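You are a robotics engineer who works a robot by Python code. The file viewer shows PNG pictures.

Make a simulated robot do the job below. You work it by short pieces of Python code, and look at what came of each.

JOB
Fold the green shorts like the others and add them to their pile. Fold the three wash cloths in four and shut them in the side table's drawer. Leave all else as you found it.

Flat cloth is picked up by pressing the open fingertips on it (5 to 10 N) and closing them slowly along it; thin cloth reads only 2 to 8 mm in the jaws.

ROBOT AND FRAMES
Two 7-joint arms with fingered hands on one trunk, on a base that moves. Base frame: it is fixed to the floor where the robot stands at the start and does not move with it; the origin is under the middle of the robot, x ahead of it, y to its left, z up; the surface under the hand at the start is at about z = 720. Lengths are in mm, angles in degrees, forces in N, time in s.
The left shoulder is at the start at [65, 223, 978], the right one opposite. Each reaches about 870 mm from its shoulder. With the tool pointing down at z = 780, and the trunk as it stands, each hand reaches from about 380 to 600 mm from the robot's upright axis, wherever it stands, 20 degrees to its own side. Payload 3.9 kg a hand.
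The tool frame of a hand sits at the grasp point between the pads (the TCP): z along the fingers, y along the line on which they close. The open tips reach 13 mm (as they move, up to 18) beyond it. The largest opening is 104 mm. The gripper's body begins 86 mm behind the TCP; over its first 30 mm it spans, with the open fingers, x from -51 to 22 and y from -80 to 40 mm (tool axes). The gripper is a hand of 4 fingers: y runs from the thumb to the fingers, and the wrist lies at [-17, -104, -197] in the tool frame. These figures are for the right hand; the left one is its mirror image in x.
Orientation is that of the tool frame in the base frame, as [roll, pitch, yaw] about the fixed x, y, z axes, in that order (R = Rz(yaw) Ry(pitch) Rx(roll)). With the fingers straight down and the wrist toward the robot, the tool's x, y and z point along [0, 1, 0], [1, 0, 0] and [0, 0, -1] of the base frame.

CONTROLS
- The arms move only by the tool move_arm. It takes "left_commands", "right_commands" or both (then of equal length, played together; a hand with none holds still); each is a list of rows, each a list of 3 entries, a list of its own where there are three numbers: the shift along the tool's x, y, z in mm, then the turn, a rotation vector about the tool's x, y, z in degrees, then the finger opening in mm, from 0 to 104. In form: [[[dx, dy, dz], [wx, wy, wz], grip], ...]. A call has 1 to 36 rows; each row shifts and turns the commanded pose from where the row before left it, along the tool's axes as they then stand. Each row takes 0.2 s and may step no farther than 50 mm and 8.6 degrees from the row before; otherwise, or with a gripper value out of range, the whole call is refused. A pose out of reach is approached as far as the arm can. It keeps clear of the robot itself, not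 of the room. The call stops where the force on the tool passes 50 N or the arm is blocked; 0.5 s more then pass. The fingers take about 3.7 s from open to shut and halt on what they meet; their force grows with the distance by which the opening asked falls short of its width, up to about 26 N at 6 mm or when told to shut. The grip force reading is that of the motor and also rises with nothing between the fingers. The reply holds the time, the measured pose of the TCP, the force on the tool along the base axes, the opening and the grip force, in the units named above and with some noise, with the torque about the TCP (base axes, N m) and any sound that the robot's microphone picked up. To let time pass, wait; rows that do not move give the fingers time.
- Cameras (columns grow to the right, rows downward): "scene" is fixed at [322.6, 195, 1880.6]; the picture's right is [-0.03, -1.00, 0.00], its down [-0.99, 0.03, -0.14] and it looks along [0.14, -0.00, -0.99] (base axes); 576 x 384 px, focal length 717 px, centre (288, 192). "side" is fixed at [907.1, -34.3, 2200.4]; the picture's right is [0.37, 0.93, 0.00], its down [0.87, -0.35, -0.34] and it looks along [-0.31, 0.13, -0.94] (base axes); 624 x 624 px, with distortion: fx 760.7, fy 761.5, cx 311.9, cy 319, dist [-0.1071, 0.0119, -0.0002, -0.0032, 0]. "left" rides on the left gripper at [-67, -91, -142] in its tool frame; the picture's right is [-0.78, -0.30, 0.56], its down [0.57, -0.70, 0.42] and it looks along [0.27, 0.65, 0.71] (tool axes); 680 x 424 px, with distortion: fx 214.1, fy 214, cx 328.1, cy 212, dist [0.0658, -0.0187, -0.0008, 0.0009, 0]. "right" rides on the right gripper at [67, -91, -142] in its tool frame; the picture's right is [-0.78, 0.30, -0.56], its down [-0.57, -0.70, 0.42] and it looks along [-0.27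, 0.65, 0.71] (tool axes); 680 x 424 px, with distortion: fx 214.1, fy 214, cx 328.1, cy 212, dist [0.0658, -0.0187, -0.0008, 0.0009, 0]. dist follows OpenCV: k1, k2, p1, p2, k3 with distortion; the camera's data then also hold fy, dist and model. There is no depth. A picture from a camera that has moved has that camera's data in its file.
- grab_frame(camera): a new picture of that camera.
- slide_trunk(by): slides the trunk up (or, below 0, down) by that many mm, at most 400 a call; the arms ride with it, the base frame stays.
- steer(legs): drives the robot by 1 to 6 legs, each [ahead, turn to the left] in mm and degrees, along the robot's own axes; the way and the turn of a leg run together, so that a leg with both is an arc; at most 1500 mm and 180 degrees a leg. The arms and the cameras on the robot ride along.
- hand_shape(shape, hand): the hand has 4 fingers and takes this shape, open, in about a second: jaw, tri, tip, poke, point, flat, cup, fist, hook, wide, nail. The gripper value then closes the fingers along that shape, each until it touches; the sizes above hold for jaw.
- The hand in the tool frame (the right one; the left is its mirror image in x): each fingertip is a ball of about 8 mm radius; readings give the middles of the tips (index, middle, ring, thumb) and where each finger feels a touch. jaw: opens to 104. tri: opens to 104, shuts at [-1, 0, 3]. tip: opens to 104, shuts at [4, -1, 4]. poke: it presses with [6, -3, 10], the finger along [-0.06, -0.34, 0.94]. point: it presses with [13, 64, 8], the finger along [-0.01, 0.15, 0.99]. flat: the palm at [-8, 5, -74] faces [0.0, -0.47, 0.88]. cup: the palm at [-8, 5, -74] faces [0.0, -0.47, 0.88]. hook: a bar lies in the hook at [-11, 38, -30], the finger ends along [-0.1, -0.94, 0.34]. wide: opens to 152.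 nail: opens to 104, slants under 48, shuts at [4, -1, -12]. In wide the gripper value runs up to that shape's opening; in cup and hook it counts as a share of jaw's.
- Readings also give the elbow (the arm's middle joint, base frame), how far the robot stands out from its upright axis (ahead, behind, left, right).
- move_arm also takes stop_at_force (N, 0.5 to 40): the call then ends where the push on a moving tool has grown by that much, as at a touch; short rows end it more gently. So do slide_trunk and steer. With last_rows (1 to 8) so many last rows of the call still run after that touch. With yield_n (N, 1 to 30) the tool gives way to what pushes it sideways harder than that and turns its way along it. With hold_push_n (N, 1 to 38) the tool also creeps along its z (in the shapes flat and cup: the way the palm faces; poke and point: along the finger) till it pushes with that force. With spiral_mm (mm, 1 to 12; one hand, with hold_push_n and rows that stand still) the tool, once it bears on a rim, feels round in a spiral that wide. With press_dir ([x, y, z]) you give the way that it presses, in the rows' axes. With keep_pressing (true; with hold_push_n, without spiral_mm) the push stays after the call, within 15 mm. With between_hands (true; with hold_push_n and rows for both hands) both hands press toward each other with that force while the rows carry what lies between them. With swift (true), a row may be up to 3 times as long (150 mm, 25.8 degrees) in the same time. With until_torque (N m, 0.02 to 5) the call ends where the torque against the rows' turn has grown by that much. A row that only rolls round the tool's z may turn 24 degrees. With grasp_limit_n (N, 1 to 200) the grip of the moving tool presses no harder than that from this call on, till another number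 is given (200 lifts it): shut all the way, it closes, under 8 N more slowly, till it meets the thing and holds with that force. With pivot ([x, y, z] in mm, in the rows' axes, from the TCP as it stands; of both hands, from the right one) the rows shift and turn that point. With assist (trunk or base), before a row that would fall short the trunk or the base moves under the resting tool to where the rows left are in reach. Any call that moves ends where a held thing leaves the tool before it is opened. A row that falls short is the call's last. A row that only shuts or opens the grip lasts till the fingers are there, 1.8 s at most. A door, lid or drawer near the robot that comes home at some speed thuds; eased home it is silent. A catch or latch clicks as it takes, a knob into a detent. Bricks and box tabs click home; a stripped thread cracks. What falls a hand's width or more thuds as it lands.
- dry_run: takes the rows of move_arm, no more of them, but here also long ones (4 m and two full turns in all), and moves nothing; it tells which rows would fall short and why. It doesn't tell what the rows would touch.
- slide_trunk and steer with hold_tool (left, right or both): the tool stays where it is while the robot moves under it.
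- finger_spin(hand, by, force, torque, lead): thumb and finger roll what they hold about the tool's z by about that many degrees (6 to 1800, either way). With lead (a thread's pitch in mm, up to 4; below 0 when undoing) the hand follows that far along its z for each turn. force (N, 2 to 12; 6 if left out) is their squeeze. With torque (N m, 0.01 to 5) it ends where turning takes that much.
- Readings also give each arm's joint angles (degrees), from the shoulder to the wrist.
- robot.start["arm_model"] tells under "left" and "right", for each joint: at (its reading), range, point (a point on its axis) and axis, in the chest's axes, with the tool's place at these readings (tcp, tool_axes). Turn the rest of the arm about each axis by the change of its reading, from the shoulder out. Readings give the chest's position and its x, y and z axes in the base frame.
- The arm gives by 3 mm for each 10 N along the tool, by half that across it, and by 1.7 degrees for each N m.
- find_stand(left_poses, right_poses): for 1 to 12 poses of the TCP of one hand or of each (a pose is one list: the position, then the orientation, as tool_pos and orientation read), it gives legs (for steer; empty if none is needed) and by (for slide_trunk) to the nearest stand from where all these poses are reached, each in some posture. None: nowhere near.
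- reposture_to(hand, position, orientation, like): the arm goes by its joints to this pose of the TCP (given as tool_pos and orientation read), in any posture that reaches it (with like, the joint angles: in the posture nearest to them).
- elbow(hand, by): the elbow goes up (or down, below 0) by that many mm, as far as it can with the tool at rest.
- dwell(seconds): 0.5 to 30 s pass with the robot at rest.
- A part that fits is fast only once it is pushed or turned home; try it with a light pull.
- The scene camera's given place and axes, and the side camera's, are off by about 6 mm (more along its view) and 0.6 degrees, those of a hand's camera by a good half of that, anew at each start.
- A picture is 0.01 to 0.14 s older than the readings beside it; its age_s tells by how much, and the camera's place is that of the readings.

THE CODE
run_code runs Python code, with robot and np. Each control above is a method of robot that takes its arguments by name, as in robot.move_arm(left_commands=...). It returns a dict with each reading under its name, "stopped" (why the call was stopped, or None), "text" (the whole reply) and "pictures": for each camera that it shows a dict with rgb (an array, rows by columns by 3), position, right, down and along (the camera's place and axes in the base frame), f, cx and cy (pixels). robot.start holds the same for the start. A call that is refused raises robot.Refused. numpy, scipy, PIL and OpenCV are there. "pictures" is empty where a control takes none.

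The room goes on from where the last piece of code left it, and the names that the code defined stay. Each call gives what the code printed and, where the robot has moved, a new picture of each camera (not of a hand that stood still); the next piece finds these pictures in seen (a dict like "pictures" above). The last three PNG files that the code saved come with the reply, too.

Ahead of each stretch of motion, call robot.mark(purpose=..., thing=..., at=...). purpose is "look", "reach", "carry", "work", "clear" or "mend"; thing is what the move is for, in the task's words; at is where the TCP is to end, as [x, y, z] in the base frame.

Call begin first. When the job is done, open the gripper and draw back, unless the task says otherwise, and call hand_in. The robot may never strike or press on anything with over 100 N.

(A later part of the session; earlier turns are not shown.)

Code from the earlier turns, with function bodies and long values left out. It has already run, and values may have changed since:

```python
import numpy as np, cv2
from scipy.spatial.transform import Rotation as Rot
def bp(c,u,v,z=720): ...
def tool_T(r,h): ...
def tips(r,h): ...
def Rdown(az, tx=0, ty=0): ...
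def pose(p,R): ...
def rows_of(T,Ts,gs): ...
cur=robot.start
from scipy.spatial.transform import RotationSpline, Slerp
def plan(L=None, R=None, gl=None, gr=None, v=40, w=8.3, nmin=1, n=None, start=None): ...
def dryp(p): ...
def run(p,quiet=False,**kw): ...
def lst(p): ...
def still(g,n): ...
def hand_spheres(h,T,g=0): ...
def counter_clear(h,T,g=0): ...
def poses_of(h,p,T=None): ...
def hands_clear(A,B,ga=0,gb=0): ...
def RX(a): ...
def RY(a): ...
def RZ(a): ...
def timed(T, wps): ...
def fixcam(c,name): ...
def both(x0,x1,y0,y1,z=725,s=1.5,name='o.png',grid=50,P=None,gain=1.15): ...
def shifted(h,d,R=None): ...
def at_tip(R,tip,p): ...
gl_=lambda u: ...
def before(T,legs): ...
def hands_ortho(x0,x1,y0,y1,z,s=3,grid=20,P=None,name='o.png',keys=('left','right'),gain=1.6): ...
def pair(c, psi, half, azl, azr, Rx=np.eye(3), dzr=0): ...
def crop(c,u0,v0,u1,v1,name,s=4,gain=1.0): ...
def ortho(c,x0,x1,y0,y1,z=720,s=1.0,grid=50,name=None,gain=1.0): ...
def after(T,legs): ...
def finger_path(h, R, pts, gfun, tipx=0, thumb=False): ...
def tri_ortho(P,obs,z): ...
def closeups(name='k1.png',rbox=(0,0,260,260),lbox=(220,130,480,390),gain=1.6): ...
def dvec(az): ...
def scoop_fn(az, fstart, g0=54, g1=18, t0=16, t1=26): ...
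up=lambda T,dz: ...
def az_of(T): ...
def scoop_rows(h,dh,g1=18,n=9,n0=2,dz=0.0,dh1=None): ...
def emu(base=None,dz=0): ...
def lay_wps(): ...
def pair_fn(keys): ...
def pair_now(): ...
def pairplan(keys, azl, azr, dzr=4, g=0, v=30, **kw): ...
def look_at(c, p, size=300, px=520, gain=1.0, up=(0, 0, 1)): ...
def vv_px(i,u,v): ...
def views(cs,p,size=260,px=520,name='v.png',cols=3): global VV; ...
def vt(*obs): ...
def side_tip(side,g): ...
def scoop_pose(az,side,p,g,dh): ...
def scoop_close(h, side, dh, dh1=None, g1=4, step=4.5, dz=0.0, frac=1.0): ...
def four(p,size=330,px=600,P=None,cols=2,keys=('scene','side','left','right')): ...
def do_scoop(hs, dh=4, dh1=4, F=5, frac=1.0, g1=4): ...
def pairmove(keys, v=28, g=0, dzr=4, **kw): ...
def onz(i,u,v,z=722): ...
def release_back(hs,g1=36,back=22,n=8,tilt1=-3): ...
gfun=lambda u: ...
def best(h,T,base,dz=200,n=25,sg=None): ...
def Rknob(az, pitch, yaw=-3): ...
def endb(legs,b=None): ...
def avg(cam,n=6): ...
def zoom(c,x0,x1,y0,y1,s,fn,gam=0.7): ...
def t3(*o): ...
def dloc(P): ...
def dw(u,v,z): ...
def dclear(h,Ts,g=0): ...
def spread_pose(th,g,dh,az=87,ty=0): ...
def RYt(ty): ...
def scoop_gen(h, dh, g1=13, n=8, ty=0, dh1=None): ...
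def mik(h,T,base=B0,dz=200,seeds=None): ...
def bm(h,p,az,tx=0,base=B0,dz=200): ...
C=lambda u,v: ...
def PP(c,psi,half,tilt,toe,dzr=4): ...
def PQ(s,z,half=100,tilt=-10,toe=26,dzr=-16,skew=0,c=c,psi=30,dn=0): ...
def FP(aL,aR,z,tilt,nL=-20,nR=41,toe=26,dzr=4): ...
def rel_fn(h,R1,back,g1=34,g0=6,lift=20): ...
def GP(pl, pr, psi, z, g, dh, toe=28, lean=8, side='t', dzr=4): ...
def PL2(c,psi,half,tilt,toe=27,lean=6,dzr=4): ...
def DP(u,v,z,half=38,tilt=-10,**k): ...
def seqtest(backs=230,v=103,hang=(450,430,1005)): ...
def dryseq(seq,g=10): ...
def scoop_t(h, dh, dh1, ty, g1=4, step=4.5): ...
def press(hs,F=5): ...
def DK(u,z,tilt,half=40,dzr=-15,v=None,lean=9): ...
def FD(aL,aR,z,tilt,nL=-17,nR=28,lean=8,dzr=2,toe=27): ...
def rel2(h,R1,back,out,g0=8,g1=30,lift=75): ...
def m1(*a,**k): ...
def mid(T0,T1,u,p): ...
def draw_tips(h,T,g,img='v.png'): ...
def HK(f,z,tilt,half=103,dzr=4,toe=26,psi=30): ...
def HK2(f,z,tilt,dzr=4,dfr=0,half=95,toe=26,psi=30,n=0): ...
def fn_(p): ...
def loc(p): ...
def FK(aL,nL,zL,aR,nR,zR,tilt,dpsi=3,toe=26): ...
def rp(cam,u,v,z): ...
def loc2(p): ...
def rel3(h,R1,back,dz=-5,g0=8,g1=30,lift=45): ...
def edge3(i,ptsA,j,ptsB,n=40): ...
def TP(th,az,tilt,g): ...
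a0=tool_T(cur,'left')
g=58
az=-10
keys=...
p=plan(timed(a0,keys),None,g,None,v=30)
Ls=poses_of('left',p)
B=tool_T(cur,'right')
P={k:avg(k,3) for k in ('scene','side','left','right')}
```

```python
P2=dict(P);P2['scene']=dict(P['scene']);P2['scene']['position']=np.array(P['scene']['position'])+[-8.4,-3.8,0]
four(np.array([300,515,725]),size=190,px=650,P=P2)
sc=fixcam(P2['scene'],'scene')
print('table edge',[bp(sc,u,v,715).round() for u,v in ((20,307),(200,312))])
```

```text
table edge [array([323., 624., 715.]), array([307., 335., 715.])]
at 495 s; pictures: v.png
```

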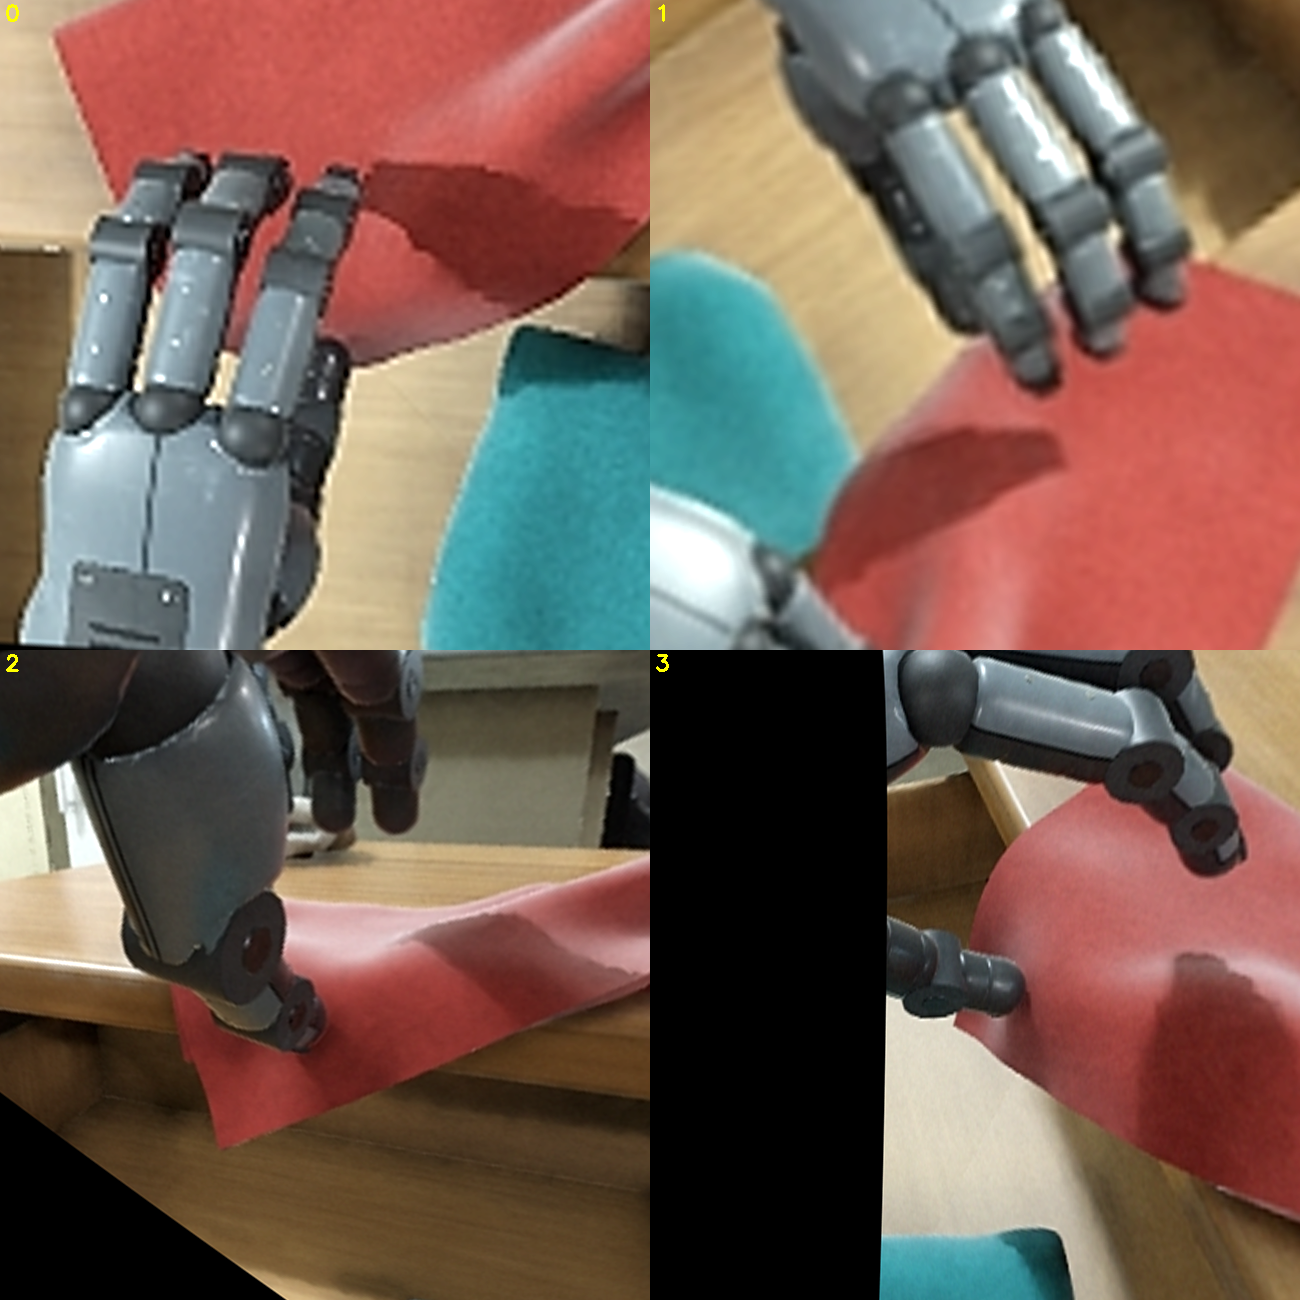

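```python
a0=tool_T(cur,'left');az=-8
gf=lambda u:min(82,58+u*48)
def thumb_path(h,keys,gf):
    # keys: (u, thumb xyz, az, tilt)
    T=tool_T(cur,h);th0=T[:3,3]+T[:3,:3]@side_tip('t',gf(0))
    S=Slerp([0]+[k[0] for k in keys],Rot.from_matrix([T[:3,:3]]+[Rdown(k[2],k[3]) for k in keys]))
    return finger_path(h,lambda u:S(np.clip(u,0,1)).as_matrix(),[(0,th0)]+[(k[0],k[1]) for k in keys],gf,thumb=True)
f=thumb_path('left',[(0.3,(272,505,702),az,-47),(0.62,(277,491,678),az,-48),(1,(312,489,676),az,-48)],gf)
p=plan(f,None,gf,None,n=10);print(dryp(p),[round(q[2]) for q in p['left_commands']])
Ls=poses_of('left',p);print(dclear('left',Ls,82))
if 'every' in dryp(p)[1]:
    robot.mark(purpose='mend',thing='red wash cloth',at=lst(Ls[-1][:3,3]))
    r=run(p,stop_at_force=6) if False else run(p)
    P={k:avg(k,3) for k in ('scene','side','left','right')}
    four(np.array([305,505,700]),size=170,px=650,P=P,keys=('scene','left','right'),cols=3);print(tips(cur,'left').round())
```

```text
(10, 'every row is in reach') [61, 65, 71, 76, 82, 82, 82, 82, 82, 82]
{'top': 8, 'rwall': 112, 'lwall': 136, 'front': 41, 'panel': 13}
t 497.5 stopped None base [-89.4, 433.8, -0.1] chest z 1205.0
l [343.3, 484.8, 715.4] az -8 z [0.73, -0.1, -0.67] F [0.8, 0.2, -0.5] open 81.4 gf 0.0 q [-30, 4, -35, 102, 51, 21, -59] el [-151, 652, 942]
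r [383.8, 345.5, 805.4] az 25 z [0.24, 0.11, -0.97] F [0.2, -0.1, -0.8] open 31.5 gf 0.0 q [9, 51, -56, 120, -9, -43, 59] el [36, 3, 1010]
   left joints allow a turn about the tool's z of : [330.0, -20.0]
[[377. 469. 747.]
 [380. 491. 748.]
 [380. 514. 750.]
 [312. 490. 677.]]
at 497 s; pictures: scene, left, side, v.png
```

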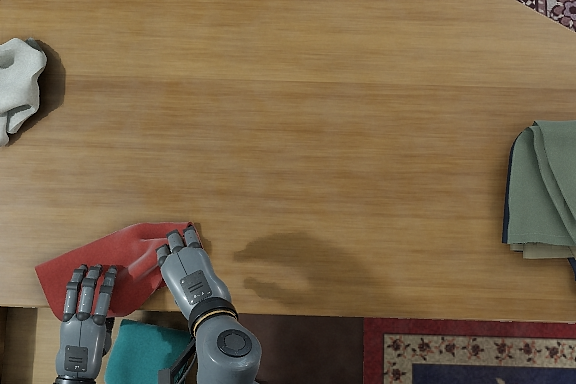

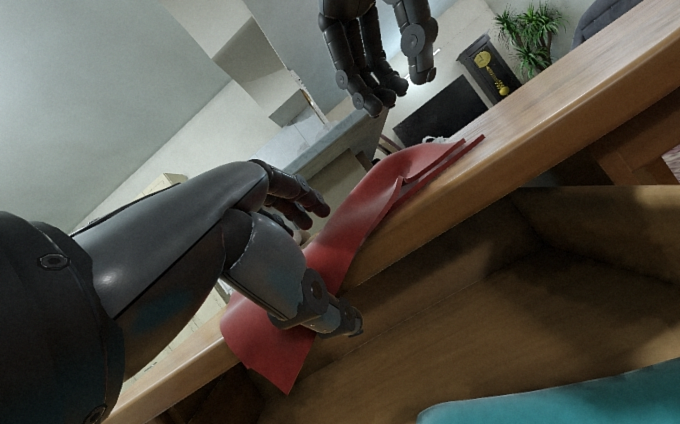

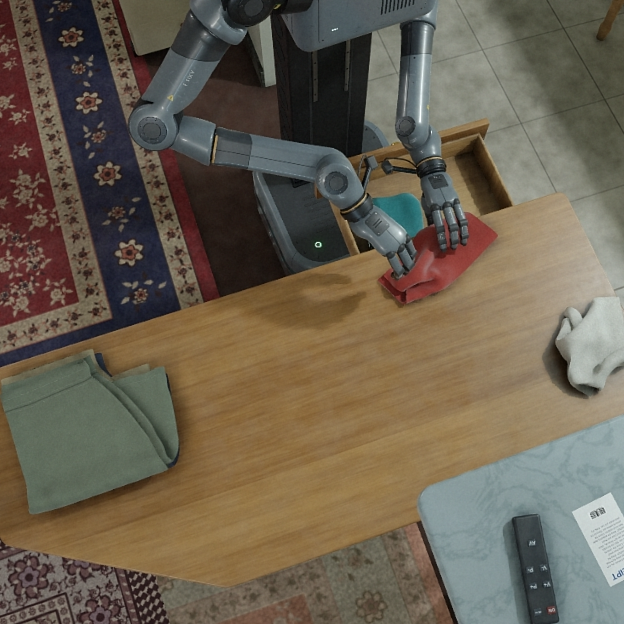

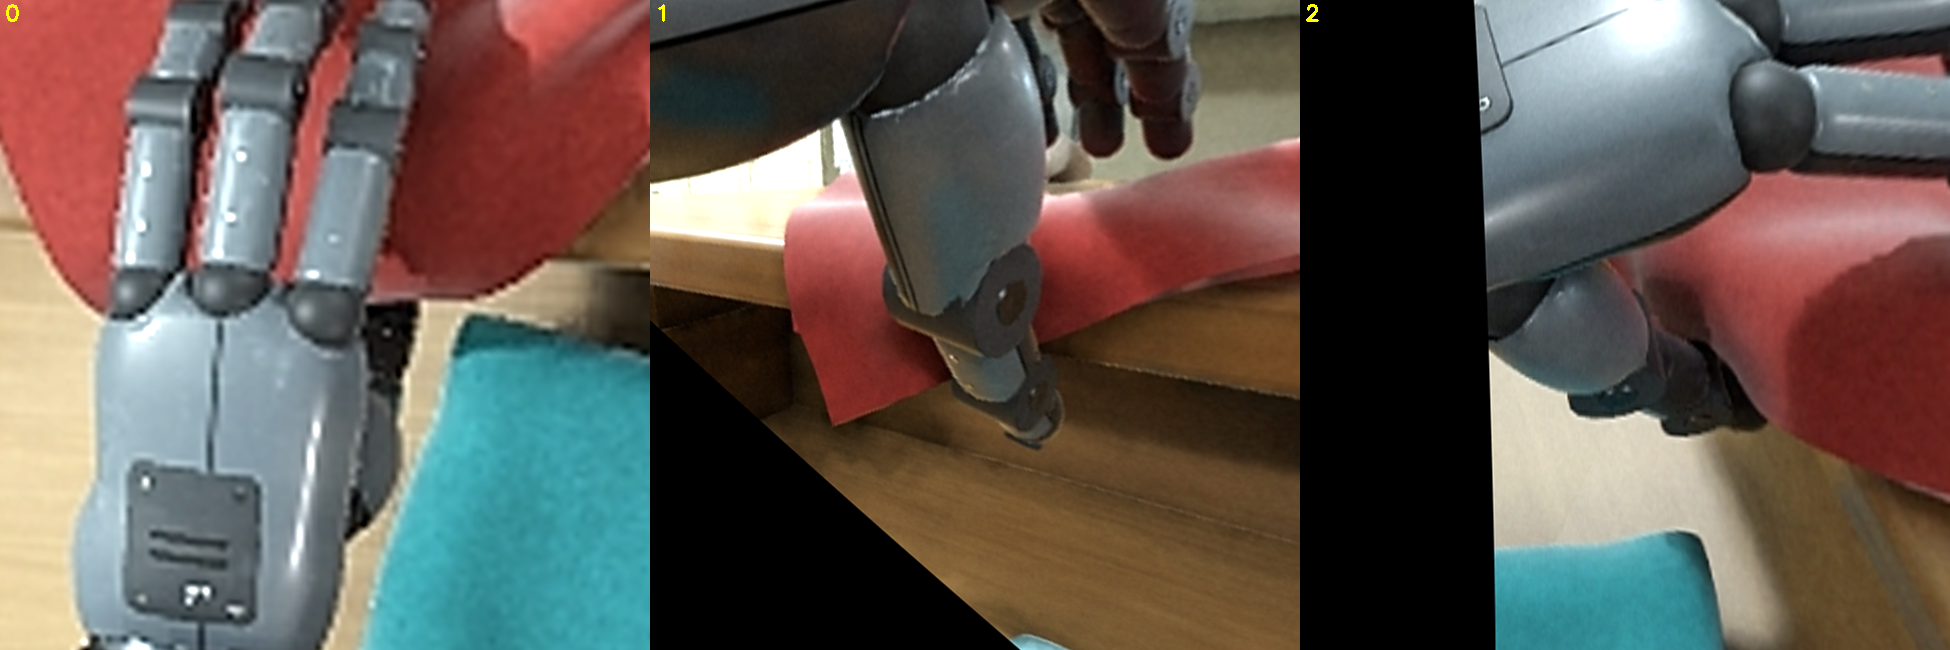

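```python
gf=lambda u:82-(82-42)*u
f=thumb_path('left',[(0.3,(303,491,685),-8,-49),(0.6,(297,493,698),-8,-49),(1,(296,498,716),-8,-47)],gf)
p=plan(f,None,gf,None,n=11);print(dryp(p),[round(q[2]) for q in p['left_commands']])
Ls=poses_of('left',p);print(dclear('left',Ls,60))
if 'every' in dryp(p)[1]:
    robot.mark(purpose='mend',thing='red wash cloth',at=lst(Ls[-1][:3,3]))
    r=run(p)
    P={k:avg(k,3) for k in ('scene','side','left','right')}
    four(np.array([295,510,715]),size=170,px=650,P=P,keys=('scene','left','right'),cols=3);print(tips(cur,'left').round())
```

```text
(11, 'every row is in reach') [80, 77, 73, 68, 64, 60, 56, 51, 47, 44, 42]
{'top': -3, 'rwall': 114, 'lwall': 138, 'front': 42, 'panel': 16}
t 499.9 stopped None base [-89.4, 433.8, -0.1] chest z 1205.0
l [314.4, 494.9, 738.9] az -8 z [0.73, -0.1, -0.68] F [1.0, 0.2, -0.7] open 43.0 gf 0.0 q [-38, 5, -35, 110, 50, 18, -60] el [-186, 654, 961]
r [383.7, 345.5, 805.3] az 25 z [0.23, 0.11, -0.97] F [0.3, -0.3, -0.7] open 31.5 gf 0.0 q [9, 51, -56, 120, -9, -43, 59] el [36, 3, 1010]
   left joints allow a turn about the tool's z of : [310.0, -20.0]
[[335. 483. 756.]
 [339. 502. 760.]
 [338. 524. 758.]
 [297. 497. 717.]]
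at 500 s; pictures: scene, left, side, v.png
```

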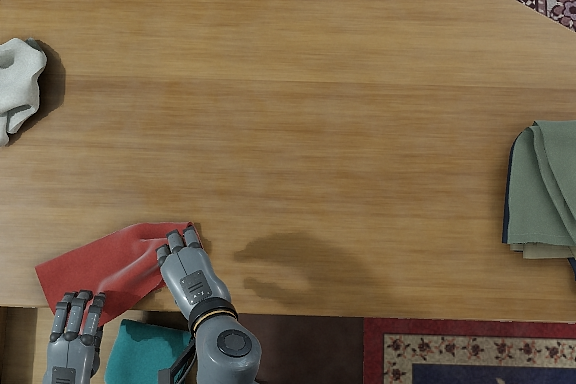

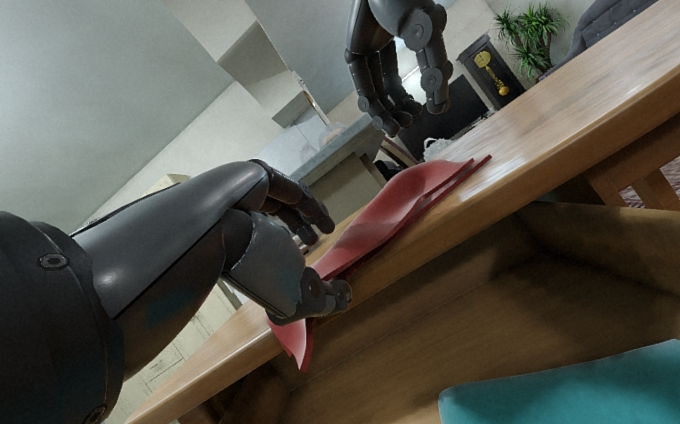

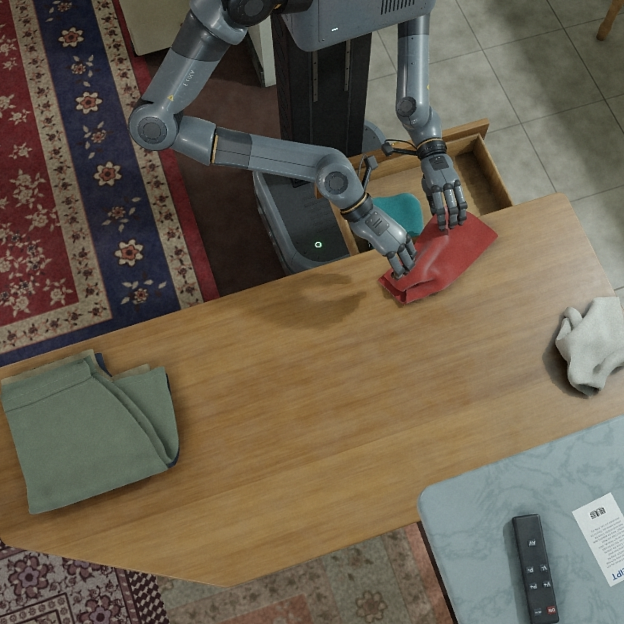

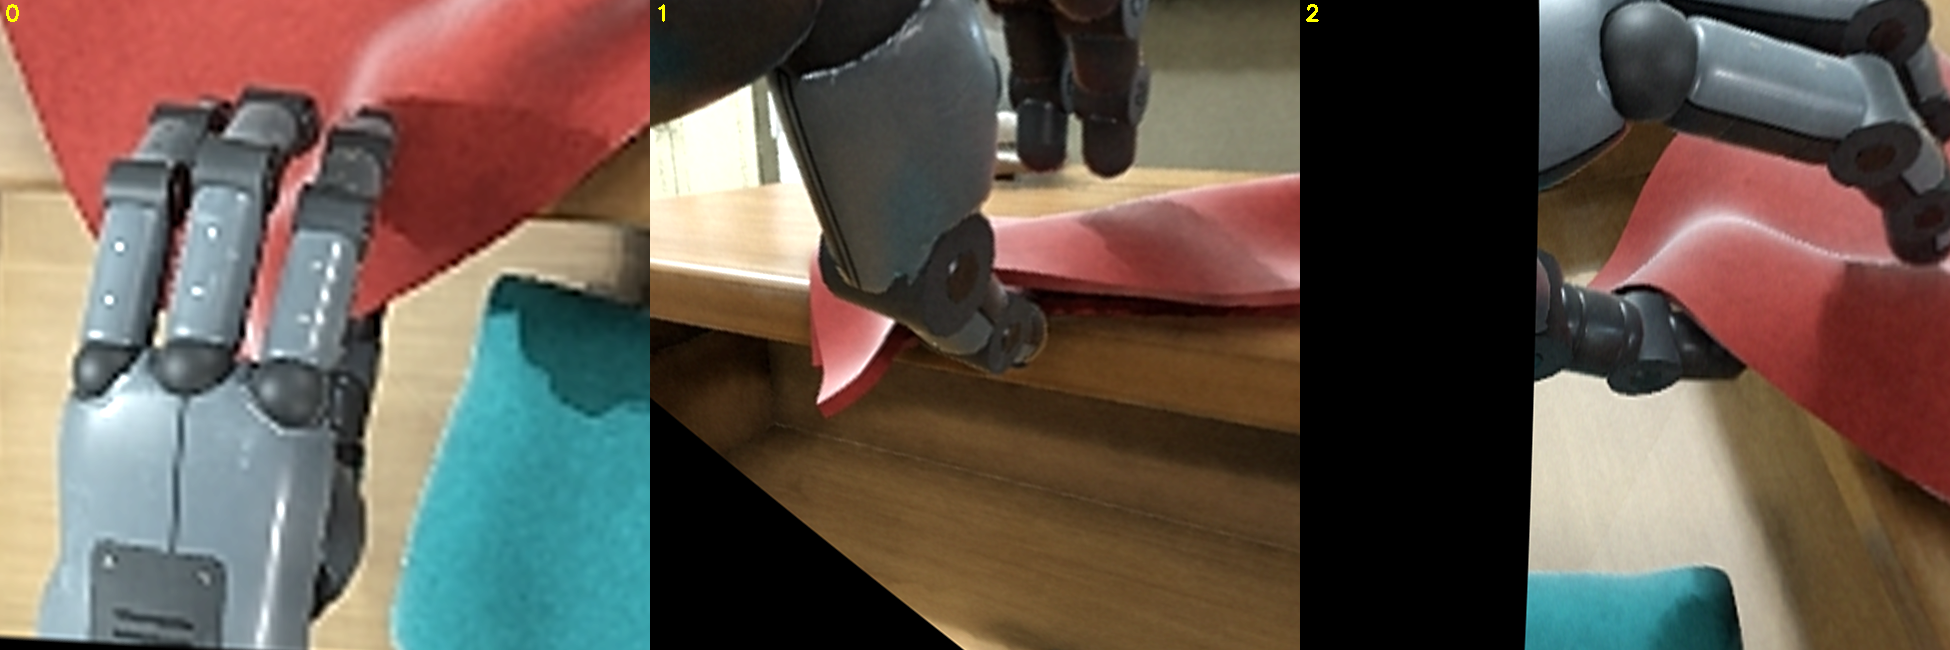

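```python
gf=lambda u:42-(42-28)*u
f=thumb_path('left',[(0.5,(290,513,721),-10,-46),(1,(283,528,725),-12,-45)],gf)
p=plan(f,None,gf,None,n=5);print(dryp(p),[round(q[2]) for q in p['left_commands']])
if 'every' in dryp(p)[1]:
    r=run(p)
    P={k:avg(k,3) for k in ('scene','side','left','right')}
    four(np.array([285,530,720]),size=150,px=650,P=P,keys=('scene','side','left','right'));print(tips(cur,'left').round())
```

```text
(5, 'every row is in reach') [40, 37, 33, 30, 28]
t 501.6 stopped None base [-89.4, 433.8, -0.1] chest z 1205.0
l [298.1, 524.9, 743.3] az -12 z [0.69, -0.15, -0.71] F [1.2, 0.4, -0.5] open 28.2 gf 0.0 q [-41, 11, -32, 116, 50, 12, -57] el [-203, 681, 973]
r [383.7, 345.5, 805.3] az 25 z [0.24, 0.11, -0.97] F [0.3, -0.3, -0.9] open 31.5 gf 0.0 q [9, 51, -56, 120, -9, -43, 59] el [36, 3, 1010]
   left joints allow a turn about the tool's z of : [320.0, -20.0]
[[315. 512. 757.]
 [318. 532. 756.]
 [320. 552. 758.]
 [285. 528. 725.]]
at 502 s; pictures: scene, left, side, v.png
```

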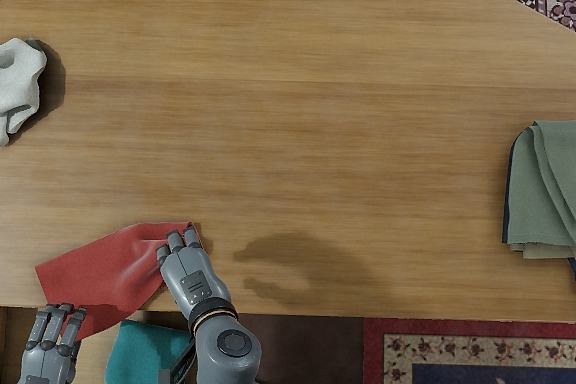

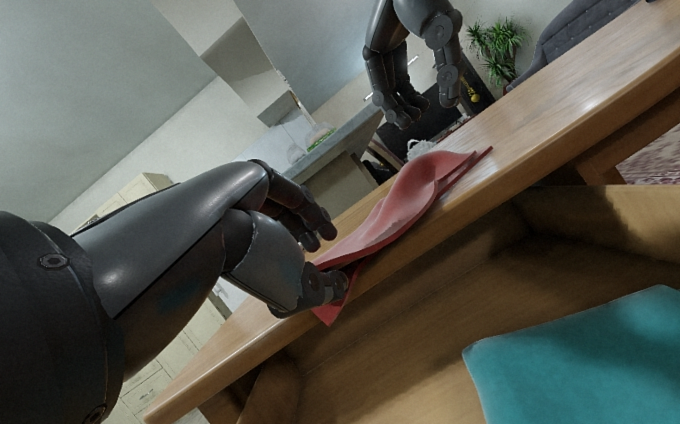

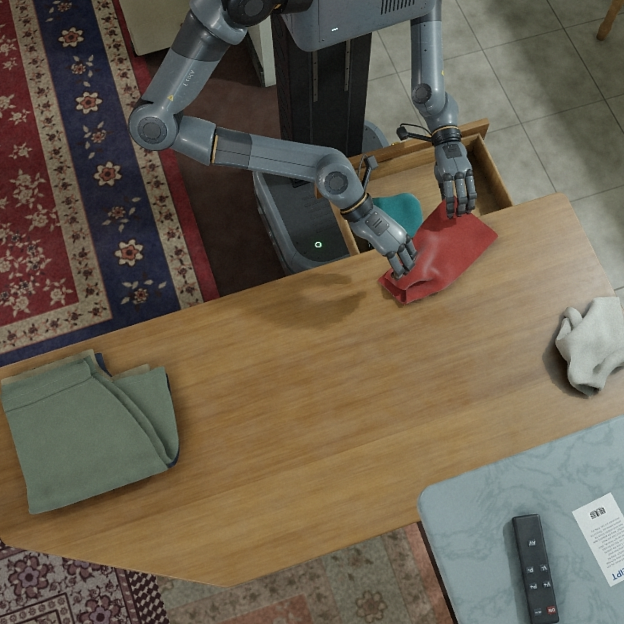

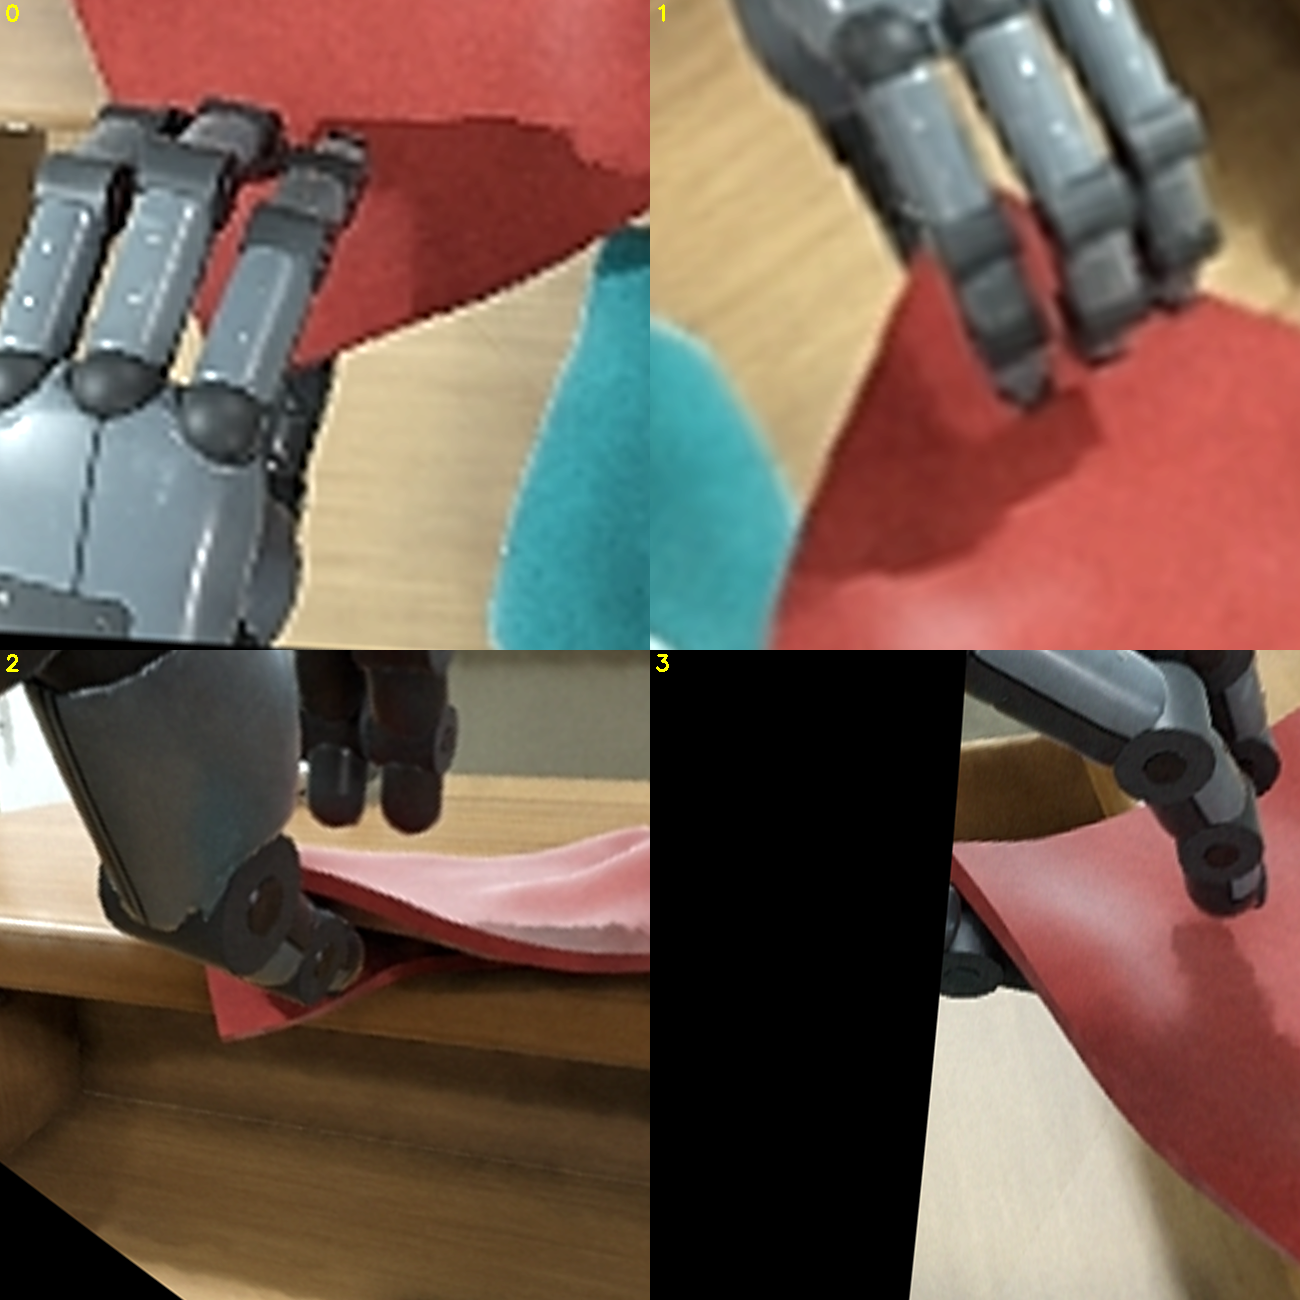

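```python
print('D',vt((0,240,388),(3,950,850)),onz(0,240,388,748),'edges',onz(0,335,352,742),onz(0,195,318,742))
a0=tool_T(cur,'left');th=a0[:3,3]+a0[:3,:3]@side_tip('t',28)
Ts=[];gs=[]
for i,g in enumerate((23.5,19,14.5,10,6)):
    Ts.append(at_tip(Rdown(-12,-45+i*0.8),side_tip('t',g),th+[0.6*(i+1),0,0]));gs.append(g if g>=12 else 0)
p={'left_commands':rows_of(a0,Ts,gs)+still(0,2)}
r=run(p);print(r['left_fingertips'],tips(cur,'left').round())
P={k:avg(k,3) for k in ('scene','side','left','right')}
four(np.array([285,530,730]),size=130,px=650,P=P,keys=('scene','side','left','right'))
```

```text
D (array([276.6, 538.2, 754.3]), array([4.8, 4.8])) [271.8 542.  748. ] edges [279.9 521.4 742. ] [287.2 554.6 742. ]
t 503.5 stopped None base [-89.4, 433.8, -0.1] chest z 1205.0
l [293.5, 526.3, 734.7] az -12 z [0.65, -0.14, -0.75] F [1.0, 0.3, -0.5] open 0.0 gf 0.1 q [-43, 7, -30, 116, 50, 6, -59] el [-209, 660, 977]
r [383.7, 345.5, 805.3] az 25 z [0.24, 0.11, -0.97] F [0.3, -0.2, -0.8] open 31.5 gf 0.1 q [9, 51, -56, 120, -9, -43, 59] el [36, 3, 1010]
   left_mean force : [0.92, 0.23, -0.38]
   right_mean force : [0.33, -0.15, -0.89]
   left joints allow a turn about the tool's z of : [320.0, -10.0]
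[[-6.8, 7.7, 5.6], [11.1, 5.1, 4.9], [29.4, -0.4, -0.3], [0.4, -10.2, 4.0]] [[301. 518. 736.]
 [303. 536. 734.]
 [299. 555. 735.]
 [289. 528. 725.]]
at 504 s; pictures: scene, left, side, v.png
```

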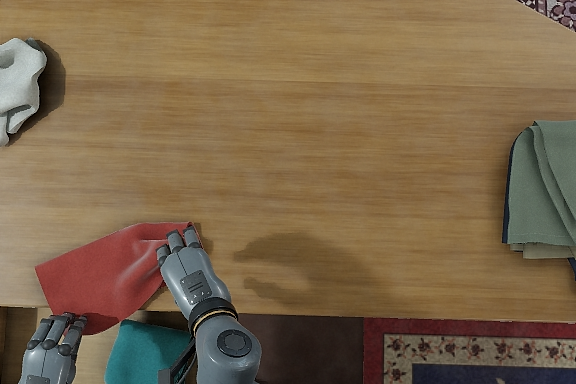

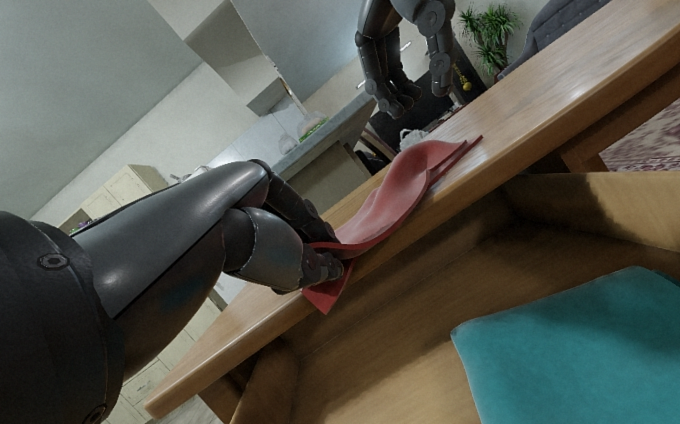

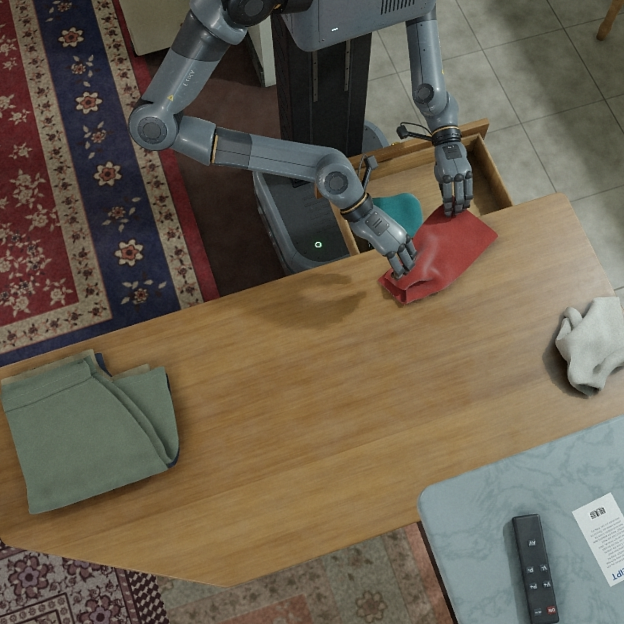

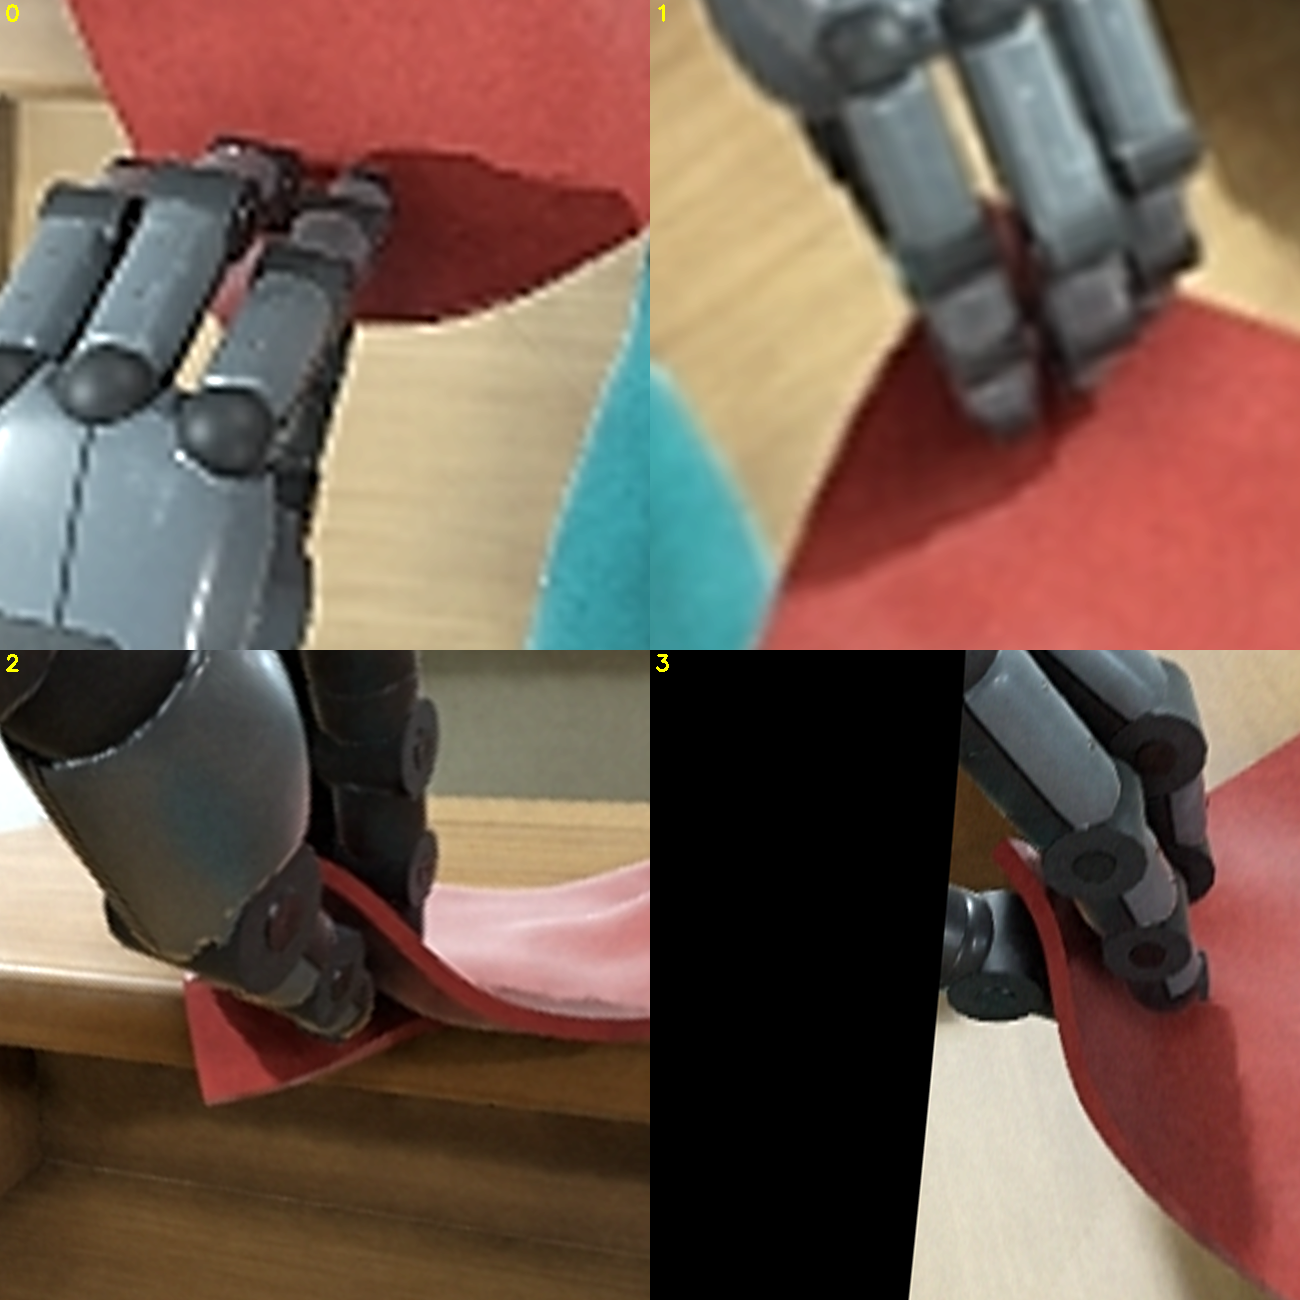

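```python
r=run({'left_commands':still(0,3)});print(r['left_fingertips'],r.get('left_touch'))
```

```text
t 504.4 stopped None base [-89.4, 433.8, -0.1] chest z 1205.0
l [293.5, 526.2, 734.7] az -12 z [0.65, -0.14, -0.75] F [1.1, 0.2, -0.1] open 0.0 gf 25.7 q [-43, 7, -30, 116, 50, 6, -59] el [-209, 660, 977]
r [383.7, 345.5, 805.3] az 25 z [0.24, 0.11, -0.97] F [0.3, -0.1, -0.9] open 31.5 gf 0.0 q [9, 51, -56, 120, -9, -43, 59] el [36, 3, 1010]
   left_mean force : [1.03, 0.19, -0.3]
   right_mean force : [0.36, -0.14, -0.89]
   left joints allow a turn about the tool's z of : [320.0, -10.0]
[[-6.7, 5.6, 4.9], [10.8, 3.7, 4.8], [28.9, 0.3, 0.5], [1.0, -8.2, 4.9]] None
at 504 s; pictures: scene, side
```

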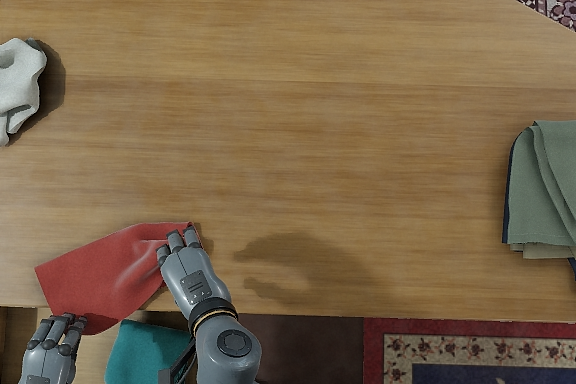

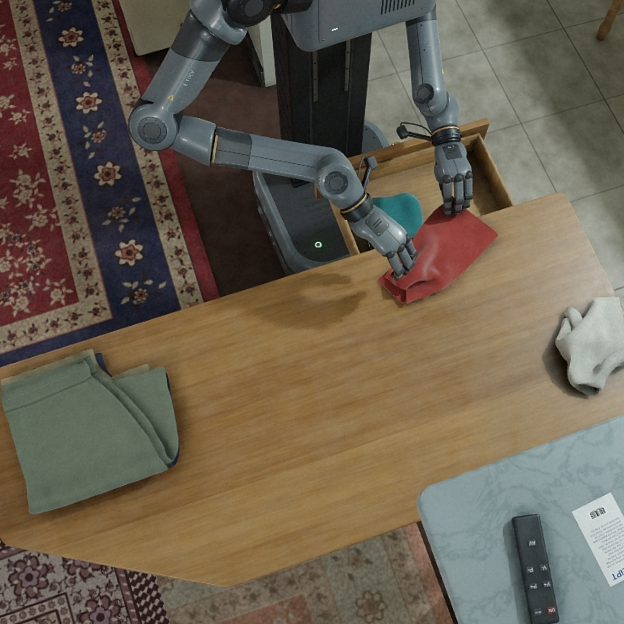

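```python
a0=tool_T(cur,'left')
T1=pose((345,540,835),Rdown(-8,-26))
p=plan(timed(a0,[(0.35,pose(a0[:3,3]+[6,2,35],Rdown(-11,-37))),(1,T1)]),None,0,None,v=20);print(dryp(p))
B=tool_T(cur,'right');print([round(hands_clear(x,B,0,32)) for x in poses_of('left',p)])
if 'every' in dryp(p)[1]:
    robot.mark(purpose='mend',thing='red wash cloth',at=lst(T1[:3,3]))
    r=run(p);print(r['left_fingertips'])
    P={k:avg(k,3) for k in ('scene','side','left','right')}
    four(np.array([385,440,760]),size=320,px=700,P=P)
```

```text
(8, 'every row is in reach')
[164, 158, 152, 144, 130, 118, 111, 108]
t 507.7 stopped None base [-89.3, 433.8, -0.1] chest z 1205.7
l [345.9, 539.6, 834.9] az -8 z [0.44, -0.06, -0.9] F [0.7, 0.3, -0.1] open 0.0 gf 26.2 q [-4, 53, -37, 136, 164, 54, -117] el [-14, 877, 1014]
r [383.6, 345.5, 805.4] az 25 z [0.23, 0.11, -0.97] F [0.8, 0.3, -0.9] open 31.5 gf 0.1 q [9, 51, -56, 120, -9, -43, 59] el [36, 3, 1011]
   left joints allow a turn about the tool's z of : [0.0, -100.0]
[[-6.7, 5.6, 4.9], [10.8, 3.7, 4.8], [28.9, 0.3, 0.5], [1.0, -8.2, 4.9]]
at 508 s; pictures: scene, left, side, v.png
```

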